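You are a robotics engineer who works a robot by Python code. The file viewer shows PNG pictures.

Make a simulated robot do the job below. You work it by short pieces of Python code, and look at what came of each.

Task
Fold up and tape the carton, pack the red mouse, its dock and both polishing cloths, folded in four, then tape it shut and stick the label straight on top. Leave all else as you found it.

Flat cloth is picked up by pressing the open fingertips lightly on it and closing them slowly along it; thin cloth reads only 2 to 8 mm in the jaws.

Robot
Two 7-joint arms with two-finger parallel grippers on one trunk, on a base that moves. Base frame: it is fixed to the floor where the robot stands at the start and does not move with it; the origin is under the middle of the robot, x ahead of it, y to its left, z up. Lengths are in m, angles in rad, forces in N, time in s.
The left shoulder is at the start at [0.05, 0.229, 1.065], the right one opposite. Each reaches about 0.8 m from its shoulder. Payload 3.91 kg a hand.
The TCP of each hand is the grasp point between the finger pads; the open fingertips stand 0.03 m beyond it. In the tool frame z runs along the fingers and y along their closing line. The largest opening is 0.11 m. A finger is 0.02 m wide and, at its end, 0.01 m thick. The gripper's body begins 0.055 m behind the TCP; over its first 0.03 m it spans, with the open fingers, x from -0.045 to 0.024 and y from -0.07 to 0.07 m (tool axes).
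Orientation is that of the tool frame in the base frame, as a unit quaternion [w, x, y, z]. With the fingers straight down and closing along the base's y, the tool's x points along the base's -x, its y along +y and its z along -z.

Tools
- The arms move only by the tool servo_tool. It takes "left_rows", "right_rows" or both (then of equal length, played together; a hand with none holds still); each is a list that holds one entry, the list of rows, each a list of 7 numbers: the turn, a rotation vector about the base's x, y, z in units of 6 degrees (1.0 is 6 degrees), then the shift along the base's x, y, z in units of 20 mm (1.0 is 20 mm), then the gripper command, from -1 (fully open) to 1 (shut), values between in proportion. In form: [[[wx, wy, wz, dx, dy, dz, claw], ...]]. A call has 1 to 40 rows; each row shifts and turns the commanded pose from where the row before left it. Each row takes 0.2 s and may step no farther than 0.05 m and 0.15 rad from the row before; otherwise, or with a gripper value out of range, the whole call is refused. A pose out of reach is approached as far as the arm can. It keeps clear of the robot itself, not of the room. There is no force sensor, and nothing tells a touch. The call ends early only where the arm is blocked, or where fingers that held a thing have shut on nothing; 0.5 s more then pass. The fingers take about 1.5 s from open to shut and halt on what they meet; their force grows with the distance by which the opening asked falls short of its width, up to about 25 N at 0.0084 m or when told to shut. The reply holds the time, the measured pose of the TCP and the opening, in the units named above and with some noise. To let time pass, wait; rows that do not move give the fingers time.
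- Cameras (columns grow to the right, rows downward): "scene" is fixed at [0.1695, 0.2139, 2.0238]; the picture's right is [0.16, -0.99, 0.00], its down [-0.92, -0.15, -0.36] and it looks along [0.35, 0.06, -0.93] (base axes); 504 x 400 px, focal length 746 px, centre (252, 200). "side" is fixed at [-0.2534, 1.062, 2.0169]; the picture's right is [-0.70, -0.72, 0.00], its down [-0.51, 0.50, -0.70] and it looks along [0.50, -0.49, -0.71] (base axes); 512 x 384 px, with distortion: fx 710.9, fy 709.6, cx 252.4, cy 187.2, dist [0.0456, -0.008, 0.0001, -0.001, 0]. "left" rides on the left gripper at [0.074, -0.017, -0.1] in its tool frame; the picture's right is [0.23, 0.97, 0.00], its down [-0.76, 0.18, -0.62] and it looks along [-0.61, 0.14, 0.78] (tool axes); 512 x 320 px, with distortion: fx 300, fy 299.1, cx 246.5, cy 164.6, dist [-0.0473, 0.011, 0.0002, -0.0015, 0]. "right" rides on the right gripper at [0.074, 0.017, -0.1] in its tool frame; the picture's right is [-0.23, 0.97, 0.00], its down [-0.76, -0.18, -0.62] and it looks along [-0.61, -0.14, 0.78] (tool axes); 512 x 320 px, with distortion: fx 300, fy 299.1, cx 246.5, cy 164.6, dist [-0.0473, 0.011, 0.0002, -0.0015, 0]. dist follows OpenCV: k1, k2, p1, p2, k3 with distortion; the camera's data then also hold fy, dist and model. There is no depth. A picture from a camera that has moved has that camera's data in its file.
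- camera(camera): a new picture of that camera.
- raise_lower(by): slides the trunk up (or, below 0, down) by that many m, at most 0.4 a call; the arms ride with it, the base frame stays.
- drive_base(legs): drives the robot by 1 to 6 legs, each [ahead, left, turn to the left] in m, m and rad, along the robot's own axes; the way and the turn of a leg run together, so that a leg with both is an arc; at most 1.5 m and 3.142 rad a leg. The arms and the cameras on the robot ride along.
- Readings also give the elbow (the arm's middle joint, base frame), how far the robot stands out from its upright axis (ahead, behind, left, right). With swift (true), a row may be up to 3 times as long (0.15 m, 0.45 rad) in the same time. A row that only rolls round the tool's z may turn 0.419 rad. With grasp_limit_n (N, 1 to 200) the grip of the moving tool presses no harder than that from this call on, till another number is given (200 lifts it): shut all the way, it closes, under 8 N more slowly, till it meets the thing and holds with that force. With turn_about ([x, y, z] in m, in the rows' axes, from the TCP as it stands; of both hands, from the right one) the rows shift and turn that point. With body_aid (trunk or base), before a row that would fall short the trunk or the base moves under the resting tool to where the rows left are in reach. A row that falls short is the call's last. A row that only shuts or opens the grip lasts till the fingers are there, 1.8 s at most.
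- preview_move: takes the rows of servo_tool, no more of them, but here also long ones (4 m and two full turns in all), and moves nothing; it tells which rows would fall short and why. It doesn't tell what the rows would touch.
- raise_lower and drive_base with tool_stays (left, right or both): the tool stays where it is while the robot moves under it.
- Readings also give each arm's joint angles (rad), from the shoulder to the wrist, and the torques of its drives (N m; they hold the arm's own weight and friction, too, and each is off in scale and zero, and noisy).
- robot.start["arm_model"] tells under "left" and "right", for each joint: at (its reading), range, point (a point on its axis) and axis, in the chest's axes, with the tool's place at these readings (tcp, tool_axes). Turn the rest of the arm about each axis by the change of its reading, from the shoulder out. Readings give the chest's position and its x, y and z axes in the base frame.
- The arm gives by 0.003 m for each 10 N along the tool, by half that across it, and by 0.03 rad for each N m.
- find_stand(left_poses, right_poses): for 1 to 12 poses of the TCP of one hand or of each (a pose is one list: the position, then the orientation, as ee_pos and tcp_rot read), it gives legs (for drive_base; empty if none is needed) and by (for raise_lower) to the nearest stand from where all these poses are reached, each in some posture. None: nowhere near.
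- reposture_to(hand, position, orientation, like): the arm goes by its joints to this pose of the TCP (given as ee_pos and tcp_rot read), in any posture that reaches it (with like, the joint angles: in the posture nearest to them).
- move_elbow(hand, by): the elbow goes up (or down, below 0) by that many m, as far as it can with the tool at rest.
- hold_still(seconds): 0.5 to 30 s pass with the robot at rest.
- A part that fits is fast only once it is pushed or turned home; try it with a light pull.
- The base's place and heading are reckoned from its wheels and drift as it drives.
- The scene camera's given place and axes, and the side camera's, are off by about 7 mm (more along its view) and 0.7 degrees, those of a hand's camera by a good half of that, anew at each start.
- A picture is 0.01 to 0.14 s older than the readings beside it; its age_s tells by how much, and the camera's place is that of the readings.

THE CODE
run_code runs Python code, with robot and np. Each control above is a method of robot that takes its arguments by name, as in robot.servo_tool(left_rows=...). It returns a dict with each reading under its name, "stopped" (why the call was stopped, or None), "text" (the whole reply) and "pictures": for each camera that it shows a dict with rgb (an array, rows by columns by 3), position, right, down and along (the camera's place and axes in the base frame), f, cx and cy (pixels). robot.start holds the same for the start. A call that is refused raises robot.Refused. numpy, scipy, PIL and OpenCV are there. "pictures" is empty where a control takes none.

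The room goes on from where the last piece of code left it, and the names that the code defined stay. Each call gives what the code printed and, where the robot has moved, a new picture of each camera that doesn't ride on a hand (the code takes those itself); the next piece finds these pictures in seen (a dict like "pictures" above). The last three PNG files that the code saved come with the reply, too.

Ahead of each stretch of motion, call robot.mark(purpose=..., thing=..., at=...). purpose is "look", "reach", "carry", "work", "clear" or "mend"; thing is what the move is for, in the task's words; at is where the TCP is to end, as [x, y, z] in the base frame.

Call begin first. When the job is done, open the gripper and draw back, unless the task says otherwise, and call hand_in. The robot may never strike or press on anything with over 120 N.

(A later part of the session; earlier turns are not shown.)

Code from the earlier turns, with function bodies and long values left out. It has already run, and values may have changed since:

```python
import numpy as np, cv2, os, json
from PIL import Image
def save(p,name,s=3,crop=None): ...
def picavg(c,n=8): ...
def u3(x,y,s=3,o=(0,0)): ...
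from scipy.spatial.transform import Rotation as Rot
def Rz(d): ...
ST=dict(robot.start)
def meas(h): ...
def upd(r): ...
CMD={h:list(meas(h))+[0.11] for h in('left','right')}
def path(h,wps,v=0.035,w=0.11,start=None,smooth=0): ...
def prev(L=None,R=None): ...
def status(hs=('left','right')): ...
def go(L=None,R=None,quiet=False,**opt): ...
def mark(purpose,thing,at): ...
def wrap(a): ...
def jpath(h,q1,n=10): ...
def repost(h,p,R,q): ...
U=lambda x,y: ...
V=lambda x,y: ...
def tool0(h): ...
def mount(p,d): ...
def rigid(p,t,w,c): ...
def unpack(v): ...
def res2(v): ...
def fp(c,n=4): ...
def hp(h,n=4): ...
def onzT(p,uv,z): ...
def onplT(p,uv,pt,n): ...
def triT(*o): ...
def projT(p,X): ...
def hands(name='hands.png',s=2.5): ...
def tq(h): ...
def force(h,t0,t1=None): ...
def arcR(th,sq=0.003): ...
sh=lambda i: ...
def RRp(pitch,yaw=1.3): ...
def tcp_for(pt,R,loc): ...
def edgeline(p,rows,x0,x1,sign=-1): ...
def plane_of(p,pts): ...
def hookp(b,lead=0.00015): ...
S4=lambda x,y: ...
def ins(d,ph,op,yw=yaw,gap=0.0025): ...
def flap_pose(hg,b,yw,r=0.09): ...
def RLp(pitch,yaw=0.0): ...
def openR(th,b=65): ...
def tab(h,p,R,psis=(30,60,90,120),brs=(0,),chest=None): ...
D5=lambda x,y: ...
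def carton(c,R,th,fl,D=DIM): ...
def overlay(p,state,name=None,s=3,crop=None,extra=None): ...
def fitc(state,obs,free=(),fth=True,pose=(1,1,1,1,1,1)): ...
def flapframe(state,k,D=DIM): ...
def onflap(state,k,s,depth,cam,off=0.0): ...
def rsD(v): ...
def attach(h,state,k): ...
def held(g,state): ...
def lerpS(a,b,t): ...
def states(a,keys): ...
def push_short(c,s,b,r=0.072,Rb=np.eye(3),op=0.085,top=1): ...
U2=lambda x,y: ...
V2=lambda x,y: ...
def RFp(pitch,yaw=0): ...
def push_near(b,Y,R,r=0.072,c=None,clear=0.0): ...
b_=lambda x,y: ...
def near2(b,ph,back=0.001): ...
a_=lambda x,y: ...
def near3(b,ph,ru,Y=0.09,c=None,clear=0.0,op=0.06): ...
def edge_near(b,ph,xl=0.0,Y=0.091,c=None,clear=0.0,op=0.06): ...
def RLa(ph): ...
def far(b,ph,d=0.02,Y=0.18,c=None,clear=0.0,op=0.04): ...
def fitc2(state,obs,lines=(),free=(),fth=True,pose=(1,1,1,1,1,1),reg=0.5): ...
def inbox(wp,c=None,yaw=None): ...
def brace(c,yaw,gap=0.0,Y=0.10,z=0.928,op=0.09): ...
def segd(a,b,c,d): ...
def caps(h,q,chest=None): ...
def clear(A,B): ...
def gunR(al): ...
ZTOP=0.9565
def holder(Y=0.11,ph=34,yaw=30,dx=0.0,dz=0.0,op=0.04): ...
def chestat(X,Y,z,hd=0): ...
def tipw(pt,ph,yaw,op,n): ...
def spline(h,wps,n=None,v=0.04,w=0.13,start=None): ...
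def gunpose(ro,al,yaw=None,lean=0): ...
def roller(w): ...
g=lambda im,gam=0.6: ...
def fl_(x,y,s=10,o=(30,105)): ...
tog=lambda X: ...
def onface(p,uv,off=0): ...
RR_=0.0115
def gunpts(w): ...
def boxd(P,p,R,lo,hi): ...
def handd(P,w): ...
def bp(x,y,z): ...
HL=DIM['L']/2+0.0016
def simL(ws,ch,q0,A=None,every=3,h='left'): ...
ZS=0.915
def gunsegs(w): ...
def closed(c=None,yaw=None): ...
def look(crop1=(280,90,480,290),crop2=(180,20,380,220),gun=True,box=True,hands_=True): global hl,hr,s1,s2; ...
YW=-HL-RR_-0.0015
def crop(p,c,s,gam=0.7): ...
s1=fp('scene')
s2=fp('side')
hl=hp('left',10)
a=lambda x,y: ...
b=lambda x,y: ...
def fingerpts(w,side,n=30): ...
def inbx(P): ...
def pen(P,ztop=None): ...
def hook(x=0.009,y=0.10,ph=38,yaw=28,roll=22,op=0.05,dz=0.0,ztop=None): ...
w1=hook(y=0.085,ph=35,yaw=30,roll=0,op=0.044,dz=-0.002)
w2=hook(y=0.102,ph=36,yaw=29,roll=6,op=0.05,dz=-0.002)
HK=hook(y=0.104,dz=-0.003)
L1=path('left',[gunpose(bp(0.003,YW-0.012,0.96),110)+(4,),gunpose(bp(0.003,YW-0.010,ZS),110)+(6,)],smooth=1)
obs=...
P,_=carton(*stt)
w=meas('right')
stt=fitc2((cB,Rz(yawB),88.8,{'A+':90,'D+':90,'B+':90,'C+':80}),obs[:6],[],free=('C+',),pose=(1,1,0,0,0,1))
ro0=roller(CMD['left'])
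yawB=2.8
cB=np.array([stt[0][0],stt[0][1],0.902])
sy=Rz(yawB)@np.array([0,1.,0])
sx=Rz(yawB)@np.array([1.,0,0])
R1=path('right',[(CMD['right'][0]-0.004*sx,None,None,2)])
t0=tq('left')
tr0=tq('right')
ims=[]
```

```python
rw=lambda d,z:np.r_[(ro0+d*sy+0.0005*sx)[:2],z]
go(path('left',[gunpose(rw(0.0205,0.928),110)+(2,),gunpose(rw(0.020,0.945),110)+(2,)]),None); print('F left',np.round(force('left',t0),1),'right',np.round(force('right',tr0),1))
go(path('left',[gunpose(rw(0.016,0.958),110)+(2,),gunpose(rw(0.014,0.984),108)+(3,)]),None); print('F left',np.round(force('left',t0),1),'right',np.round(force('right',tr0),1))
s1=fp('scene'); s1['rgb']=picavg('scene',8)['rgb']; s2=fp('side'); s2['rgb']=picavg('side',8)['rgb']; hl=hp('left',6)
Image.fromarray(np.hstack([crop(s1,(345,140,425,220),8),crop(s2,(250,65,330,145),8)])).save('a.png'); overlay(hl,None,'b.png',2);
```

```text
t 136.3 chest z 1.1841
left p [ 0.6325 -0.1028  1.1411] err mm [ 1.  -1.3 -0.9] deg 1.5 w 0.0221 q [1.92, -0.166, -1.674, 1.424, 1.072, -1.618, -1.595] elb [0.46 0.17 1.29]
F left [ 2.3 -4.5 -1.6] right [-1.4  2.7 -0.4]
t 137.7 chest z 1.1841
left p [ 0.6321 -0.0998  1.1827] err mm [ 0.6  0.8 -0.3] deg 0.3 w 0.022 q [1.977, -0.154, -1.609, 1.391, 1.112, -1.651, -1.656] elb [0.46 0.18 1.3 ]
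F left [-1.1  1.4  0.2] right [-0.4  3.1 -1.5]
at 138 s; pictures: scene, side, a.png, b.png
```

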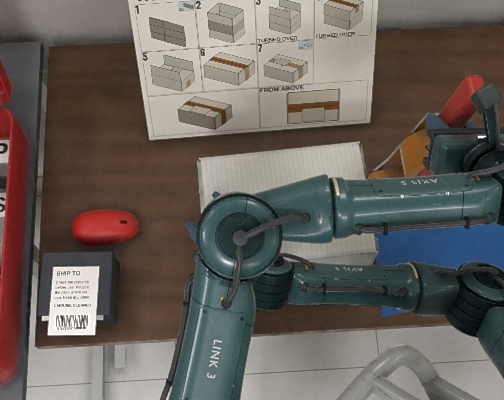

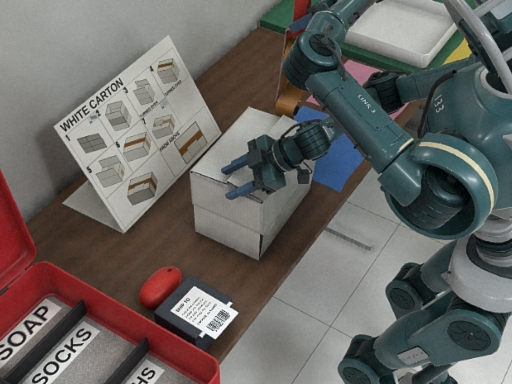

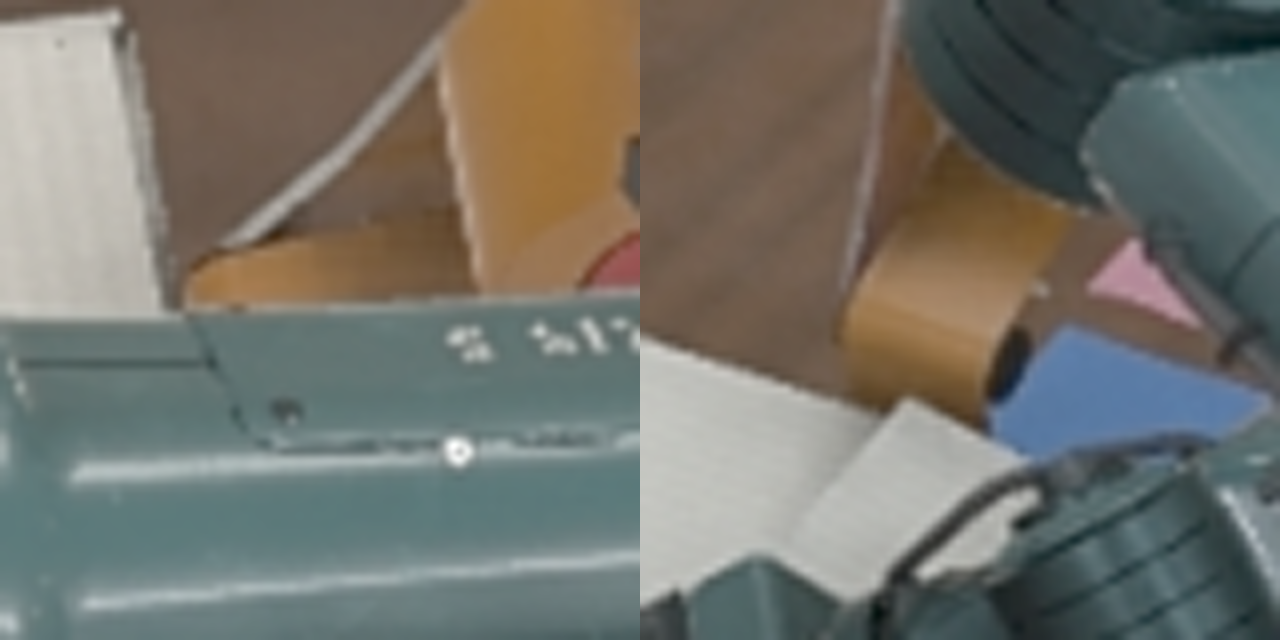

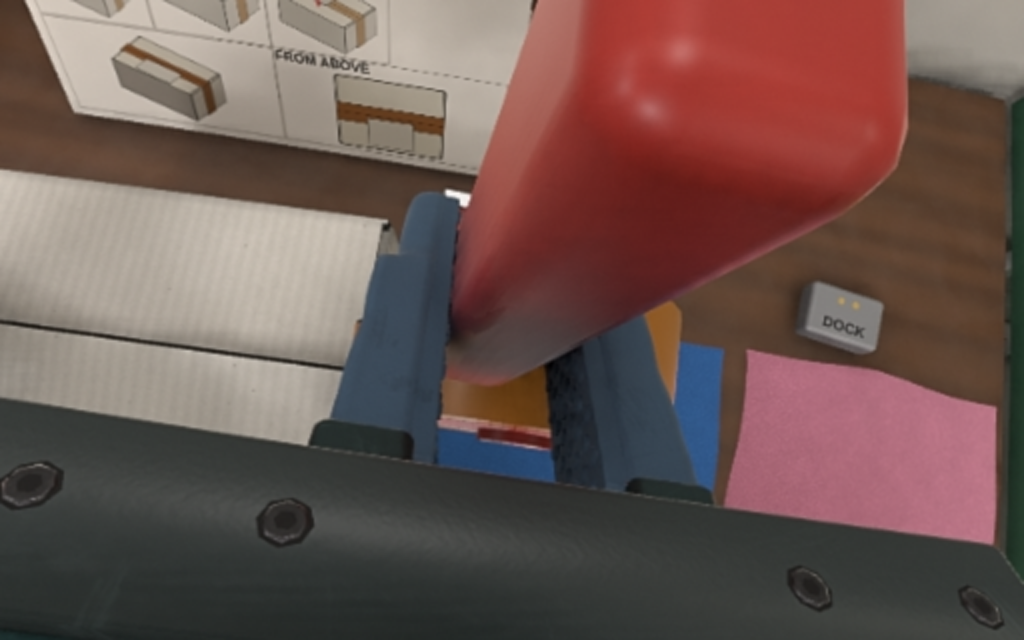

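```python
cB=cB-0.003*sx+0.003*sy
print('model roller in box axes',inbx(roller(CMD['left'])))
DY=inbx(rw(0.013,0.95))[1]-(-HL-RR_); print('model-real along y',DY)
def gp(y,z,al,x=0.002): return gunpose(bp(x,y+DY,z),al)
for y,al in((-0.1,95),(-0.06,90),(-0.03,90),(0,90),(0.02,90),(0.04,90),(-0.03,75),(0,75)): print(y,al,'gun-hand %.3f'%handd(gunpts(gp(y,0.966,al)),CMD['right']))
go(path('left',[gp(-0.130,0.984,103)+(2,),gp(-0.119,0.979,99)+(1,)]),None); t0=tq('left')
for z in(0.970,0.965):
    go(path('left',[gp(-0.117,z,97)+(1,)]),None); print('F left',np.round(force('left',t0),1))
s2=fp('side'); s2['rgb']=picavg('side',8)['rgb']; hl=hp('left',6); hr=hp('right')
Image.fromarray(np.hstack([crop(s2,(240,70,330,160),8)])).save('a.png'); Image.fromarray(np.vstack([overlay(hl,None,None,2),overlay(hr,None,None,2)[::-1,::-1]])).save('b.png')
```

```text
model roller in box axes [ 0.0034 -0.1462  0.984 ]
model-real along y -0.0033633101001799837
-0.1 95 gun-hand 0.114
-0.06 90 gun-hand 0.072
-0.03 90 gun-hand 0.051
0 90 gun-hand 0.029
0.02 90 gun-hand 0.014
0.04 90 gun-hand 0.000
-0.03 75 gun-hand 0.030
0 75 gun-hand 0.008
t 138.8 chest z 1.1841
left p [ 0.6278 -0.0442  1.1838] err mm [ 0.5  0.9 -0.5] deg 0.3 w 0.022 q [1.946, 0.091, -1.562, 1.672, 1.077, -1.611, -1.525] elb [0.47 0.25 1.3 ]
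t 139.4 chest z 1.1858
left p [ 0.6277 -0.0355  1.1774] err mm [0.8 0.5 1.4] deg 0.4 w 0.022 q [1.936, 0.134, -1.581, 1.73, 1.056, -1.576, -1.475] elb [0.47 0.26 1.3 ]
F left [-0.1 -0.1  4.2]
t 139.9 chest z 1.1857
left p [ 0.6266 -0.0357  1.1749] err mm [-0.3  0.3  3.9] deg 0.7 w 0.022 q [1.934, 0.133, -1.585, 1.735, 1.049, -1.576, -1.468] elb [0.47 0.26 1.3 ]
F left [-0.6 -0.5  9.2]
at 140 s; pictures: scene, side, a.png, b.png
```

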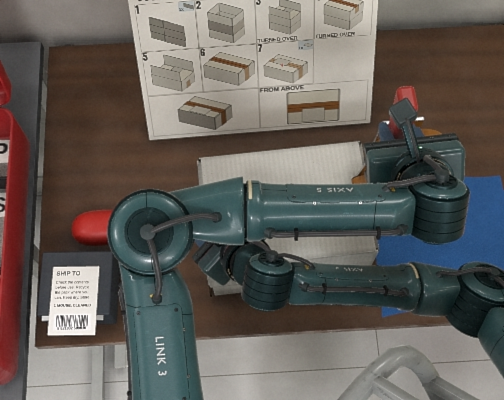

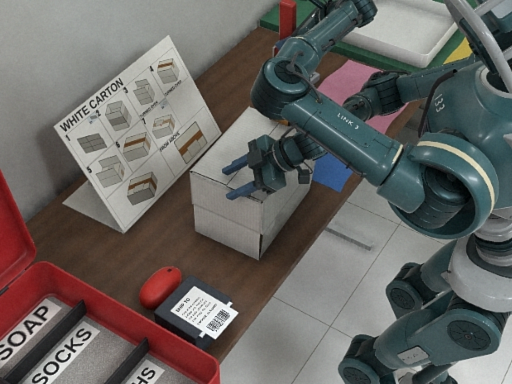

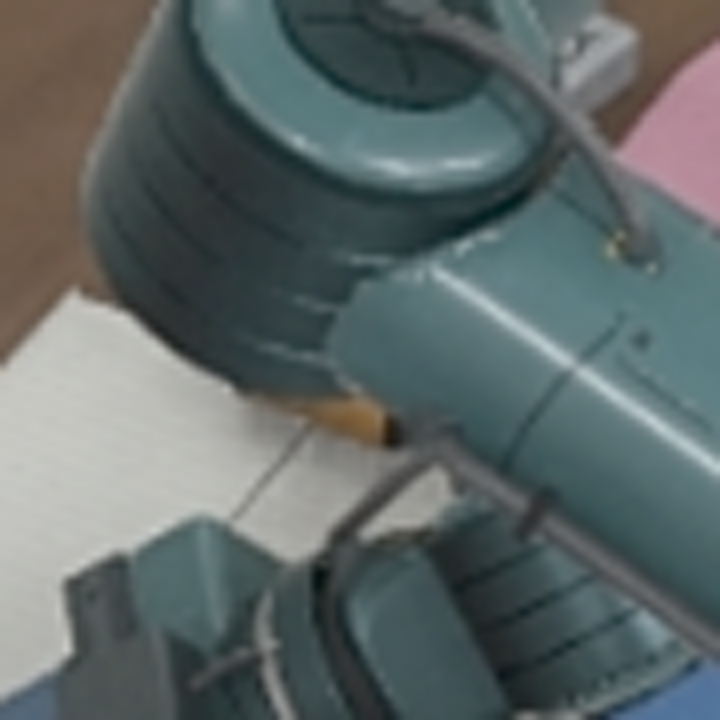

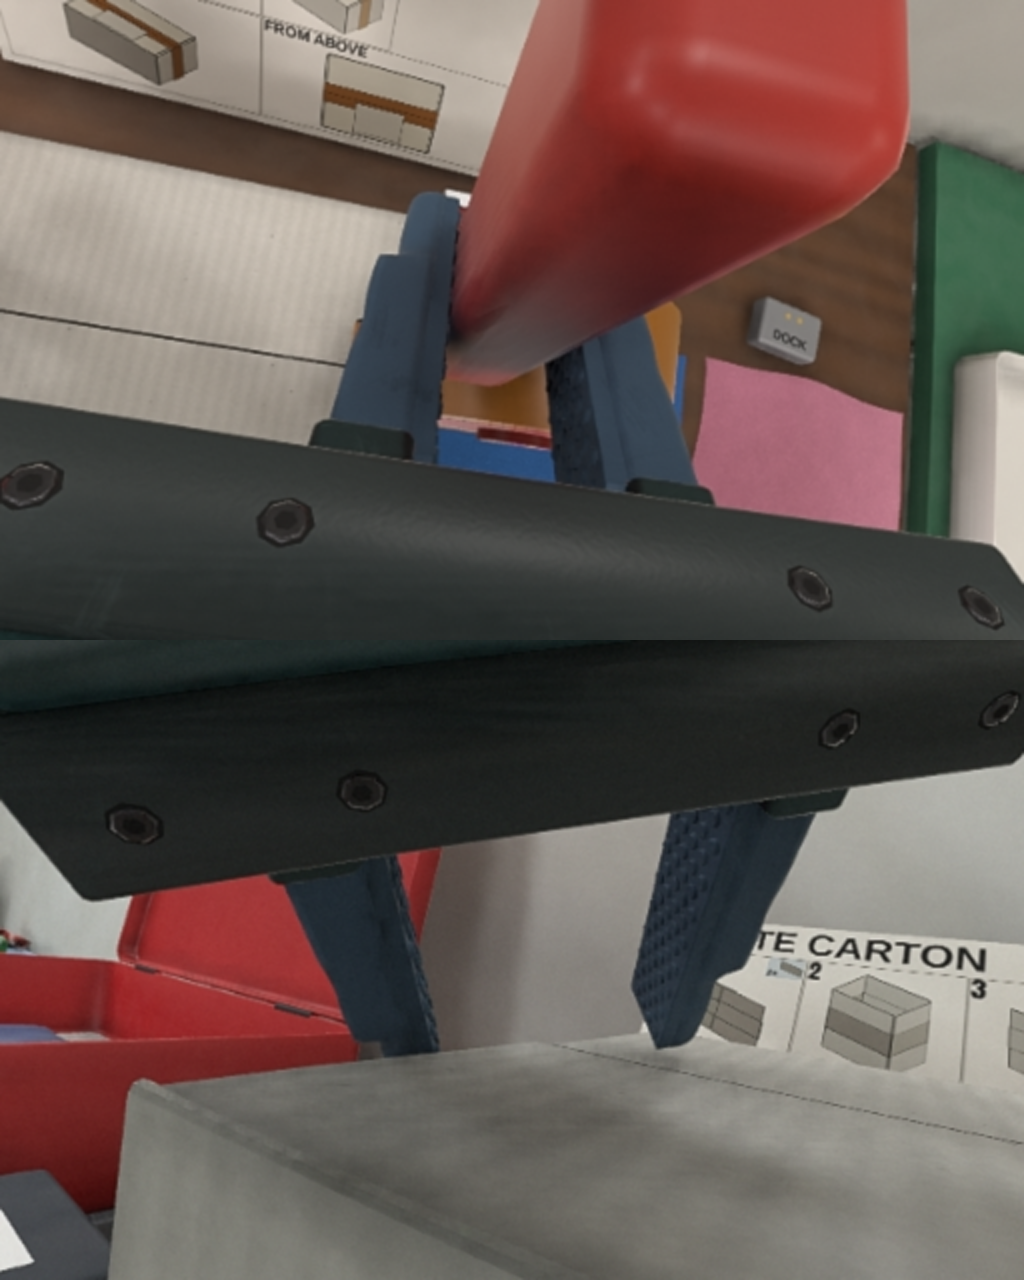

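```python
mark('work','tape',gp(-0.01,0.9645,88)[0])
go(path('left',[gp(-0.01,0.9645,88)+(9,)]),None); print('F left',np.round(force('left',t0),1)); status(['right'])
look(crop1=(190,100,410,320),crop2=(150,60,370,280),gun=False,box=False)
```

```text
t 142.0 chest z 1.1856
left p [0.6202 0.1035 1.1749] err mm [0.1 0.2 4.3] deg 1.0 w 0.022 q [1.873, 0.665, -1.522, 2.114, 1.016, -1.431, -1.497] elb [0.42 0.42 1.26]
F left [-0.7  1.2 10.2]
right p [0.5962 0.2123 0.9741] err mm [0.4 0.1 2.2] deg 0.5 w 0.0502 q [1.018, -0.133, -1.351, 1.539, 0.22, -1.314, 0.653] elb [ 0.44 -0.16  1.03]
at 142 s; pictures: scene, side, a.png, b.png
```

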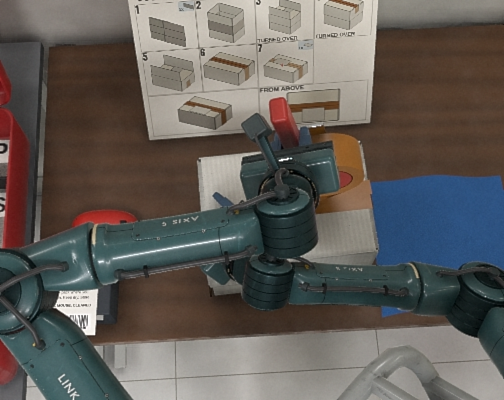

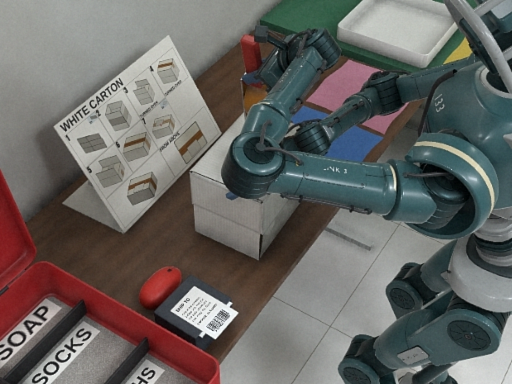

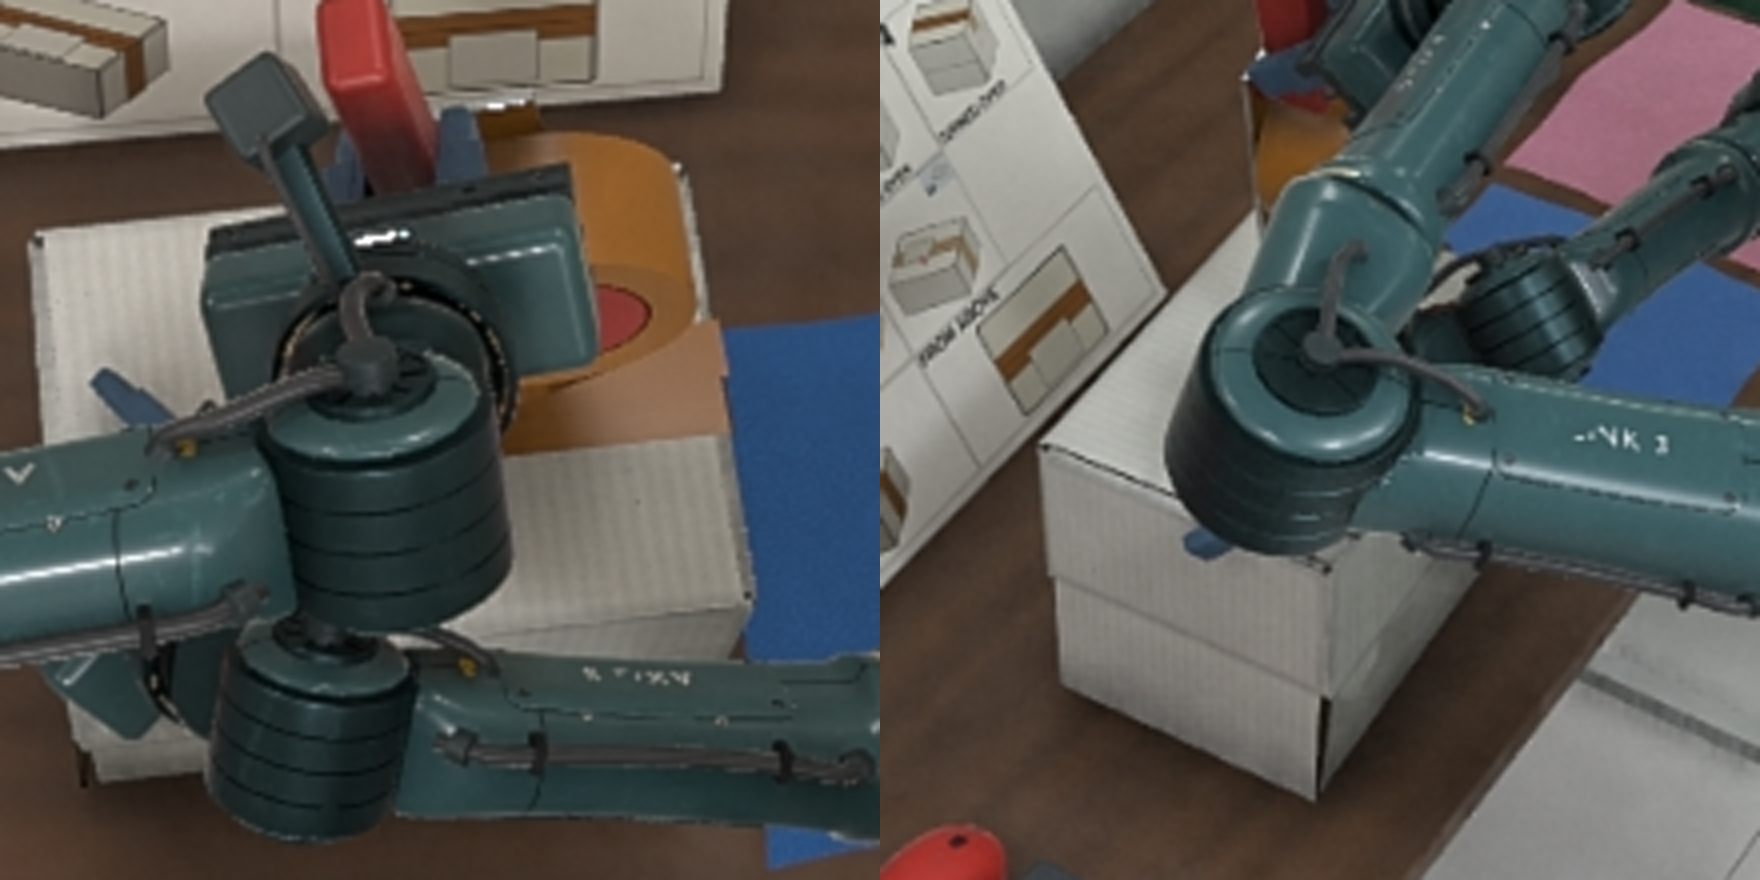

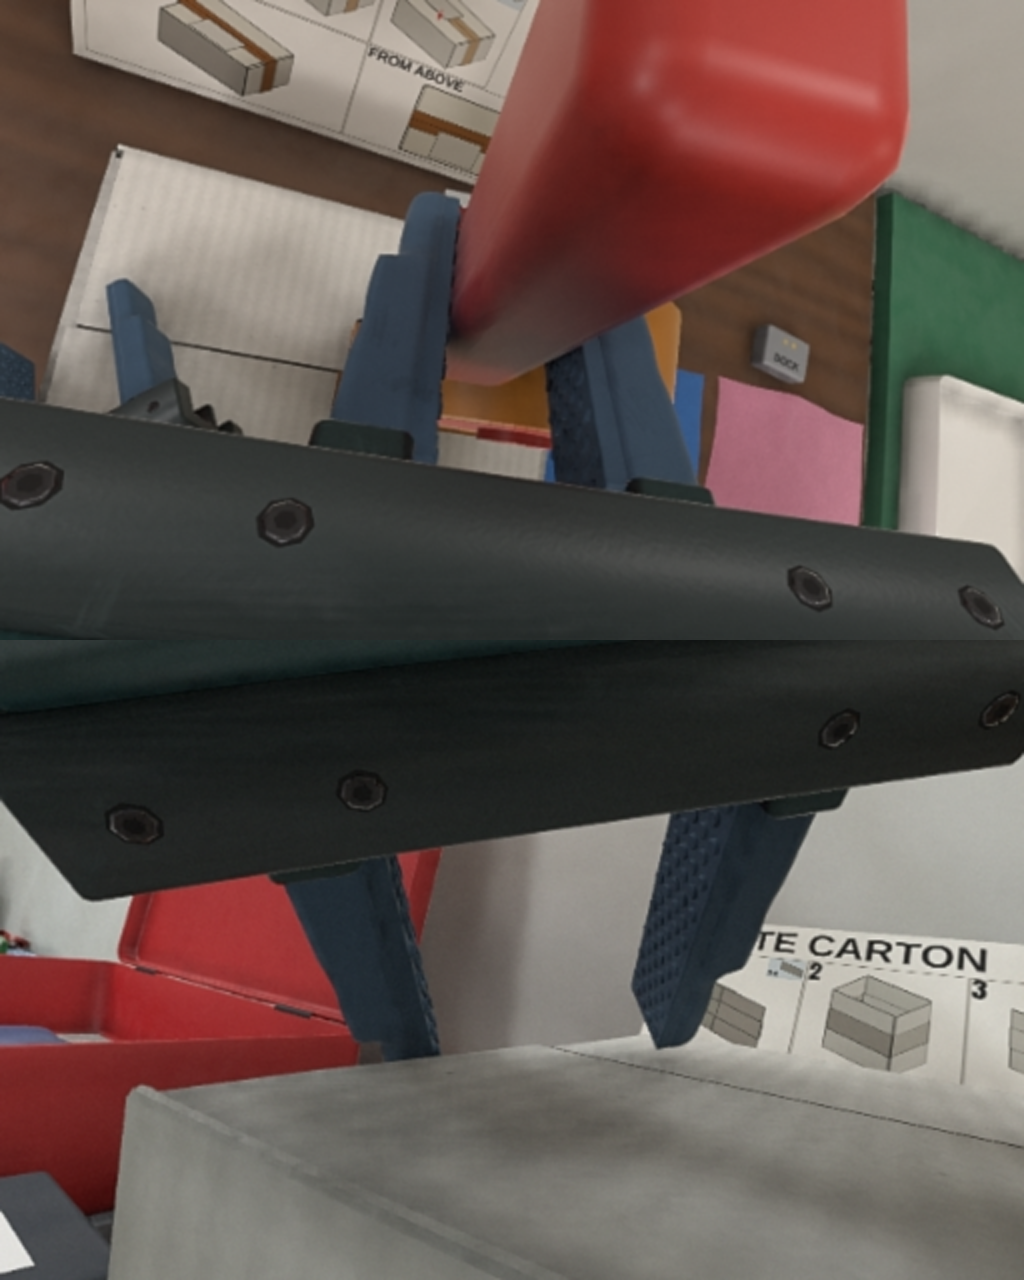

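```python
def hookR(x=0.0,ph=36,yaw=28,roll=-22,op=0.05,dz=0.0,gap=0.0,ztop=None):
    """left fingertip on the top, right fingertip against the right end wall at box x"""
    R=Rz(yawB)@RFp(ph,yaw)@Rz(-roll); p=np.array([0,0,0.])+bp(0,-HL,0.98)
    w=(p,R,op); Lf=inbx(fingerpts(w,1)); Rf=inbx(fingerpts(w,-1)); dzz=(ztop or ZTOP)+dz-Lf[:,2].min()
    low=Rf[Rf[:,2]+dzz<(ztop or ZTOP)-0.006]; k=np.argmax(low[:,1])
    return (p+Rz(yawB)@np.array([x-low[k,0],-HL-gap-low[k,1],dzz]),R,op)
HR=hookR(0.0,roll=-28,dz=-0.003,gap=0.002); print(HR[0],'pen',pen(fingerpts(HR,1)),pen(fingerpts(HR,-1)),'lowest',inbx(fingerpts(HR,-1))[:,2].min())
c=CMD['right']
r1=(c[0]-0.03*sx+[0,0,0.014],Rz(yawB)@RFp(37,28)@Rz(-12),0.05); r2=(c[0]-0.07*sx-0.01*sy+[0,0,0.026],Rz(yawB)@RFp(36,28),0.05)
r3=(HR[0]-0.06*sx+0.05*sy+[0,0,0.025],Rz(yawB)@RFp(36,28)@Rz(6),0.05); r4=(HR[0]-0.015*sx-0.012*sy+[0,0,0.014],Rz(yawB)@RFp(36,28)@Rz(22),0.05)
R1=spline('right',[r1,r2,r3,r4,HR],v=0.028)
L1=[tuple(CMD['left'])]*4+path('left',[gp(0.118,0.9635,72)+(len(R1)-4,)])
print(len(R1),[round(handd(gunpts(l),r),3) for l,r in zip(L1,R1)],[round(max(pen(fingerpts(r,1)),pen(fingerpts(r,-1))),3) for r in R1])
ZE=ZTOP-0.005
L2=path('left',[gp(0.130,0.963,62)+(2,),gp(0.1385,0.958,51)+(2,),gp(0.141,0.949,42)+(2,),gp(0.139,0.935,40)+(2,),gp(0.139,ZE-0.075,40)+(5,)],start=L1[-1])
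simL(L1+L2,None,ST['left_joint angles'],None,every=3); prev(L1+L2,R1)
```

```text
[ 0.6114 -0.0243  0.9688] pen 0.0030000000000000027 -0.0020000000000000018 lowest 0.930711371639827
13 [np.float64(0.042), np.float64(0.053), np.float64(0.063), np.float64(0.059), np.float64(0.037), np.float64(0.024), np.float64(0.031), np.float64(0.048), np.float64(0.068), np.float64(0.09), np.float64(0.122), np.float64(0.142), np.float64(0.148)] [np.float64(-0.005), np.float64(-0.01), np.float64(-0.016), np.float64(-0.015), np.float64(-0.014), np.float64(-0.013), np.float64(-0.012), np.float64(-0.011), np.float64(-0.009), np.float64(-0.006), np.float64(-0.005), np.float64(-0.009), np.float64(0.003)]
0 [0.62  0.103 1.171] [ 1.87  0.66 -1.53  2.11  1.02 -1.43 -1.51] m 0.41 e 0.0000 [0.42 0.42 1.26] 
3 [0.62  0.103 1.171] [ 1.87  0.66 -1.53  2.11  1.02 -1.43 -1.51] m 0.41 e 0.0000 [0.42 0.42 1.26] 
6 [0.617 0.165 1.166] [ 1.83  0.92 -1.5   2.2   1.04 -1.3  -1.58] m 0.31 e 0.0000 [0.37 0.48 1.24] 
9 [0.614 0.226 1.162] [ 1.79  1.16 -1.48  2.23  1.1  -1.12 -1.71] m 0.28 e 0.0000 [0.31 0.52 1.22] 
12 [0.611 0.287 1.157] [ 1.75  1.38 -1.47  2.2   1.24 -0.94 -1.9 ] m 0.31 e 0.0000 [0.25 0.54 1.2 ] 
15 [0.608 0.352 1.127] [ 1.64  1.6  -1.54  2.09  1.6  -0.58 -2.23] m 0.42 e 0.0001 [0.19 0.55 1.19] 
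18 [0.606 0.397 1.081] [ 1.63  1.68 -1.75  1.94  2.4  -0.38 -2.97] m 0.03 e 0.0002 [0.16 0.55 1.18] 
21 [0.606 0.4   1.05 ] [ 2.4   1.74 -2.54  1.91  2.32 -0.41 -2.97] m 0.03 e 0.0028 [0.16 0.55 1.14] 
24 [0.606 0.4   1.014] [ 2.32  1.74 -2.54  1.94  2.29 -0.34 -2.97] m 0.03 e 0.0196 [0.16 0.55 1.15] 
25 [0.606 0.4   1.003] [ 2.29  1.73 -2.54  1.95  2.28 -0.31 -2.97] m 0.03 e 0.0254 [0.16 0.55 1.15] 
every row is in reach
at 142 s; pictures: scene, side
```

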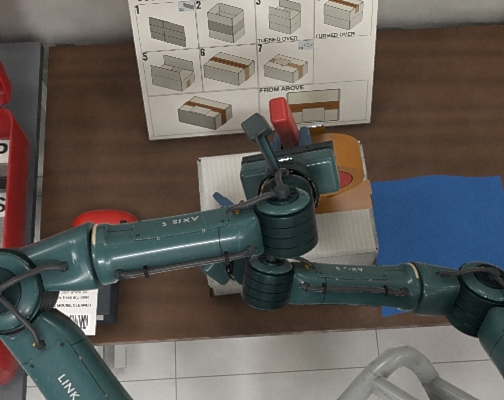

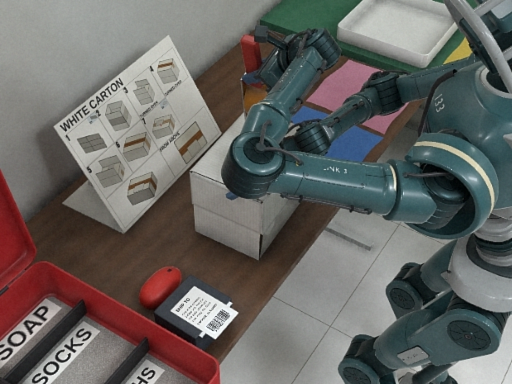

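```python
mark('work','tape',L1[-1][0]); go(L1,R1)
look(crop1=(150,100,410,320),crop2=(130,60,370,280),gun=False,box=True)
w=gp(0.139,ZE-0.075,40); tab('left',w[0],w[1],(30,45,60,75),brs=(0,1)); w=gp(0.141,0.949,42); tab('left',w[0],w[1],(30,45,60,75),brs=(0,1))
```

```text
t 145.5 chest z 1.1841
left p [0.6115 0.2875 1.1602] err mm [0.4 0.2 2.9] deg 1.1 w 0.022 q [1.745, 1.386, -1.457, 2.197, 1.253, -0.932, -1.895] elb [0.25 0.54 1.2 ]
right p [ 0.6122 -0.0248  0.9709] err mm [ 0.8 -0.5  2.1] deg 0.7 w 0.0506 q [0.66, 0.515, -0.922, 2.107, 0.347, -1.216, 1.126] elb [ 0.36 -0.36  0.97]
   left psi 30.0 br 0 [-0.07  0.72  0.42  1.86  1.56 -1.01 -2.76] m 0.24 [0.18 0.45 0.96]
   left psi 30.0 br 1 [-0.07  0.72  0.42  1.86 -1.58  1.01  0.38] m 0.66 [0.18 0.45 0.96]
   left psi 45.0 br 0 [-0.18  0.91  0.33  1.86  1.73 -0.8  -2.78] m 0.22 [0.16 0.49 1.  ]
   left psi 45.0 br 1 [-0.18  0.91  0.33  1.86 -1.41  0.8   0.36] m 0.66 [0.16 0.49 1.  ]
   left psi 60.0 br 0 [-0.29  1.11  0.27  1.86  1.95 -0.59 -2.87] m 0.14 [0.16 0.52 1.05]
   left psi 60.0 br 1 [-0.29  1.11  0.27  1.86 -1.19  0.59  0.27] m 0.66 [0.16 0.52 1.05]
   left psi 75.0 br 0 [-0.44  1.31  0.25  1.86  2.31 -0.41 -3.1 ] m -0.10 [0.16 0.54 1.11]
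   left psi 75.0 br 1 [-0.44  1.31  0.25  1.86 -0.83  0.41  0.04] m 0.66 [0.16 0.54 1.11]
   left psi 30.0 br 0 [ 0.04  0.84  0.44  1.94  1.53 -1.1  -2.54] m 0.46 [0.2  0.48 0.98]
   left psi 30.0 br 1 [ 0.04  0.84  0.44  1.94 -1.61  1.1   0.6 ] m 0.57 [0.2  0.48 0.98]
   left psi 45.0 br 0 [-0.11  1.03  0.41  1.94  1.68 -0.88 -2.55] m 0.45 [0.18 0.51 1.03]
   left psi 45.0 br 1 [-0.11  1.03  0.41  1.94 -1.46  0.88  0.59] m 0.57 [0.18 0.51 1.03]
   left psi 60.0 br 0 [-0.31  1.23  0.44  1.94  1.87 -0.67 -2.61] m 0.39 [0.16 0.54 1.09]
   left psi 60.0 br 1 [-0.31  1.23  0.44  1.94 -1.27  0.67  0.53] m 0.57 [0.16 0.54 1.09]
   left psi 75.0 br 0 [-0.79  1.41  0.76  1.94  2.17 -0.47 -2.79] m 0.21 [0.16 0.55 1.15]
   left psi 75.0 br 1 [-0.79  1.41  0.76  1.94 -0.98  0.47  0.35] m 0.36 [0.16 0.55 1.15]
at 146 s; pictures: scene, side, a.png, b.png
```

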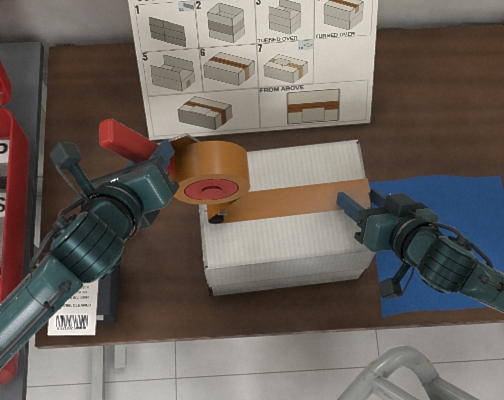

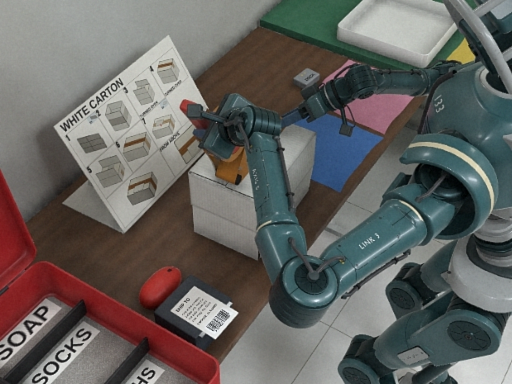

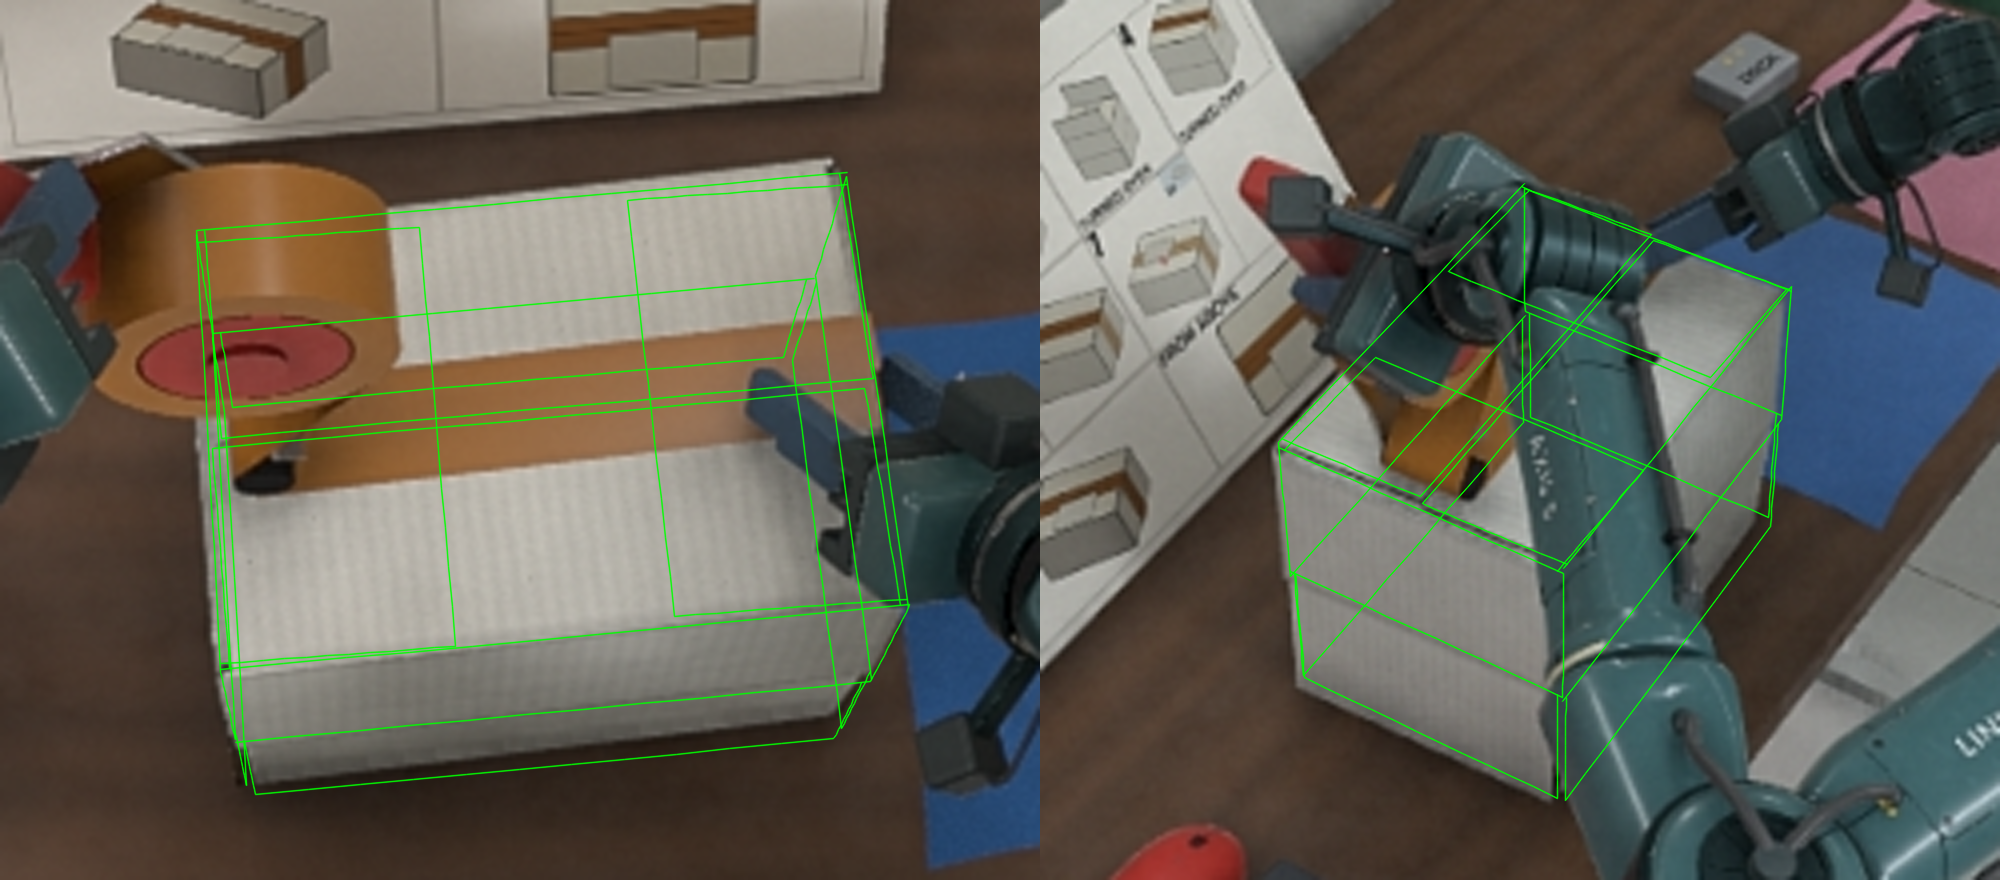

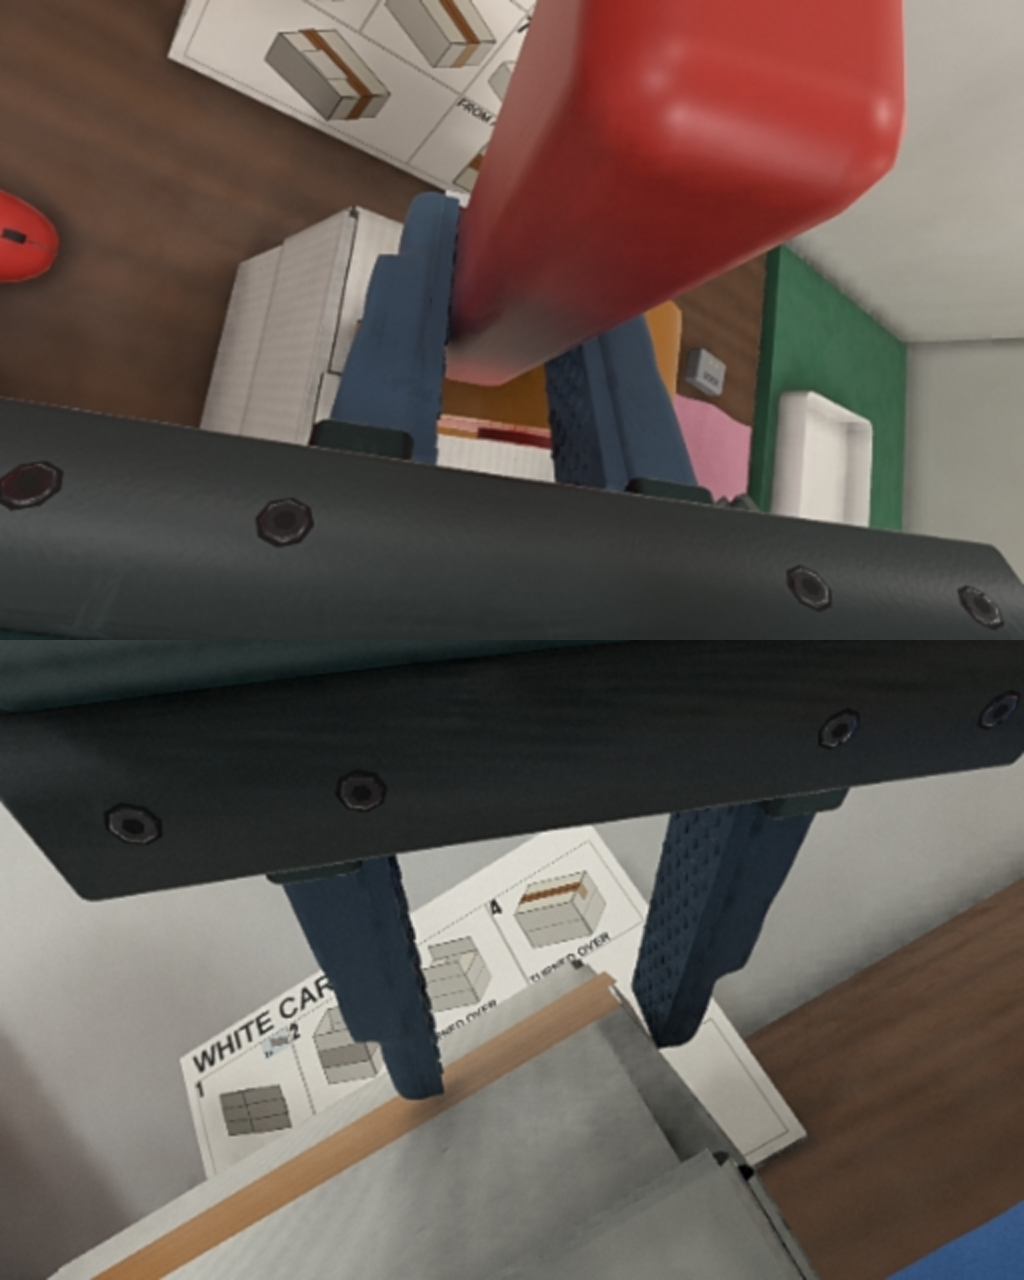

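```python
r=upd(robot.move_elbow(hand='left',by=-0.14)); print(r['stopped'],r['time']); status()
s1=fp('scene'); s2=fp('side'); hl=hp('left'); hr=hp('right')
Image.fromarray(np.hstack([crop(s1,(185,125,385,305),5,1),crop(s2,(170,95,330,275),5,1)])).save('a.png')
```

```text
None 147.8
left p [0.6114 0.2878 1.1599] err mm [0.3 0.5 2.6] deg 0.9 w 0.022 q [0.716, 1.0, -0.195, 2.196, 1.093, -1.407, -2.117] elb [0.3  0.5  1.07]
right p [ 0.6129 -0.024   0.9716] err mm [1.5 0.3 2.8] deg 0.7 w 0.0506 q [0.665, 0.513, -0.927, 2.103, 0.347, -1.215, 1.127] elb [ 0.36 -0.35  0.97]
at 148 s; pictures: scene, side, a.png
```

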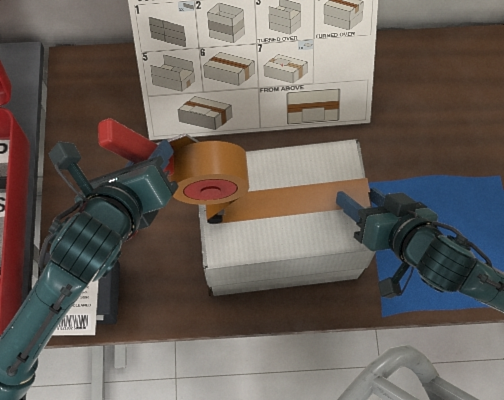

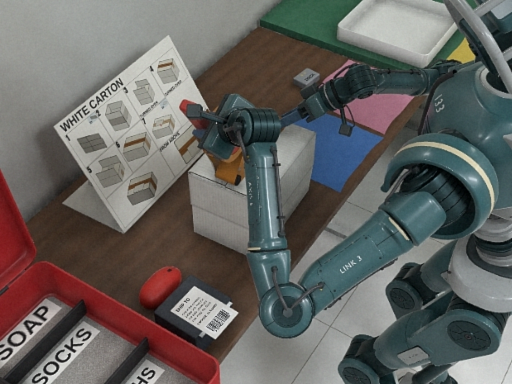

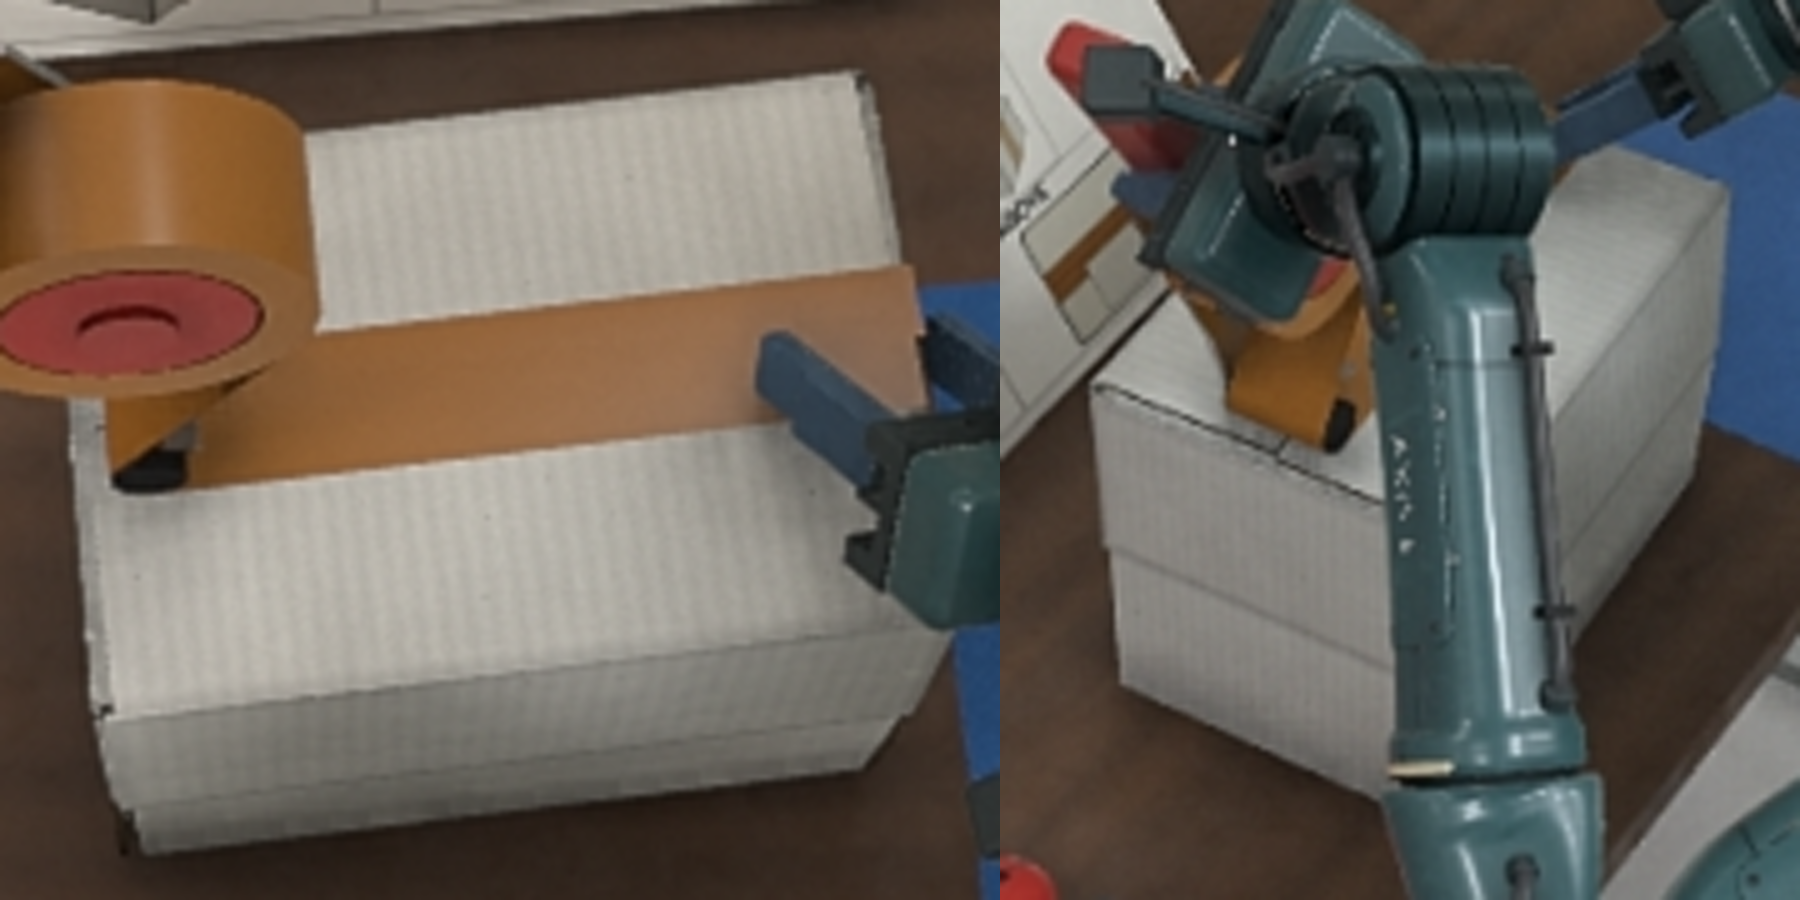

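```python
a=lambda x,y:u3(x,y,5,(185,125)); b=lambda x,y:u3(x-1000,y,5,(170,95))
obs=[(s1,'B+Dh',a(854,72)),(s1,'C+Ah',a(112,718)),(s1,'C-At',a(143,853)),(s1,'C-Dt',a(862,768)),(s2,'B+Ah',b(1097,381)),(s2,'A-Bt',b(1121,683)),(s2,'C+Dh',b(1723,185)),(s2,'B+At',b(1278,452))]
stt=fitc2(closed(),obs,[],pose=(1,1,0,0,0,1))
rc,e=triT((s1,a(150,481)),(s2,b(1340,424))); print(rc,e)
cN=stt[0]; yN=Rot.from_matrix(stt[1]).as_euler('xyz',degrees=True)[2]
print('real roller face in new box axes',(rc-cN*[1,1,0])@Rz(yN),'model centre',(roller(CMD['left'])-cN*[1,1,0])@Rz(yN),'measured tool',(roller(meas('left'))-cN*[1,1,0])@Rz(yN))
```

```text
c [0.6276 0.1041 0.902 ] rot [0.  0.  4.8] th 88.5 {'A+': 90.0, 'D+': 90.0, 'B+': 90.0, 'C+': 90.0} res [0.7 1.  3.3 1.5 0.2 1.1 1.1 1.2] lines []
[0.5953 0.2115 0.9677] [0.0004 0.0004]
real roller face in new box axes [-0.0232  0.1097  0.9677] model centre [0.0024 0.1119 0.9635] measured tool [0.0029 0.1092 0.9673]
at 148 s; pictures: none, as the robot has not moved
```

```python
cB=np.array([0.6276,0.1041,0.902]); yawB=4.8; sy=Rz(yawB)@np.array([0,1.,0]); sx=Rz(yawB)@np.array([1.,0,0])
def gp(y,z,al,x=0.002): return gunpose(bp(x,y,z),al,yaw=3.4)
L2=path('left',[gp(0.126,0.9635,63)+(2,),gp(0.1335,0.961,55)+(1,),gp(0.139,0.9555,47)+(1,),gp(0.140,0.948,41)+(1,),gp(0.138,0.935,39)+(2,)])
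prev(L2,None); mark('work','tape',gp(0.137,0.876,39)[0]); go(L2,None); status(['right'])
print(inbx(roller(meas('left'))),inbx(roller(CMD['left'])))
look(crop1=(150,100,410,320),crop2=(130,80,350,300),gun=False,box=True)
```

```text
every row is in reach
t 149.7 chest z 1.1848
left p [0.6031 0.4098 1.0561] err mm [ 0.9  2.8 -2.2] deg 1.3 w 0.022 q [0.0, 0.768, 0.48, 1.902, 1.539, -1.108, -2.62] elb [0.19 0.46 0.97]
right p [ 0.6135 -0.0241  0.9712] err mm [2.2 0.1 2.4] deg 0.9 w 0.0508 q [0.665, 0.513, -0.927, 2.103, 0.347, -1.218, 1.127] elb [ 0.36 -0.35  0.97]
[0.0033 0.1436 0.9289] [0.002 0.138 0.935]
at 150 s; pictures: scene, side, a.png, b.png
```

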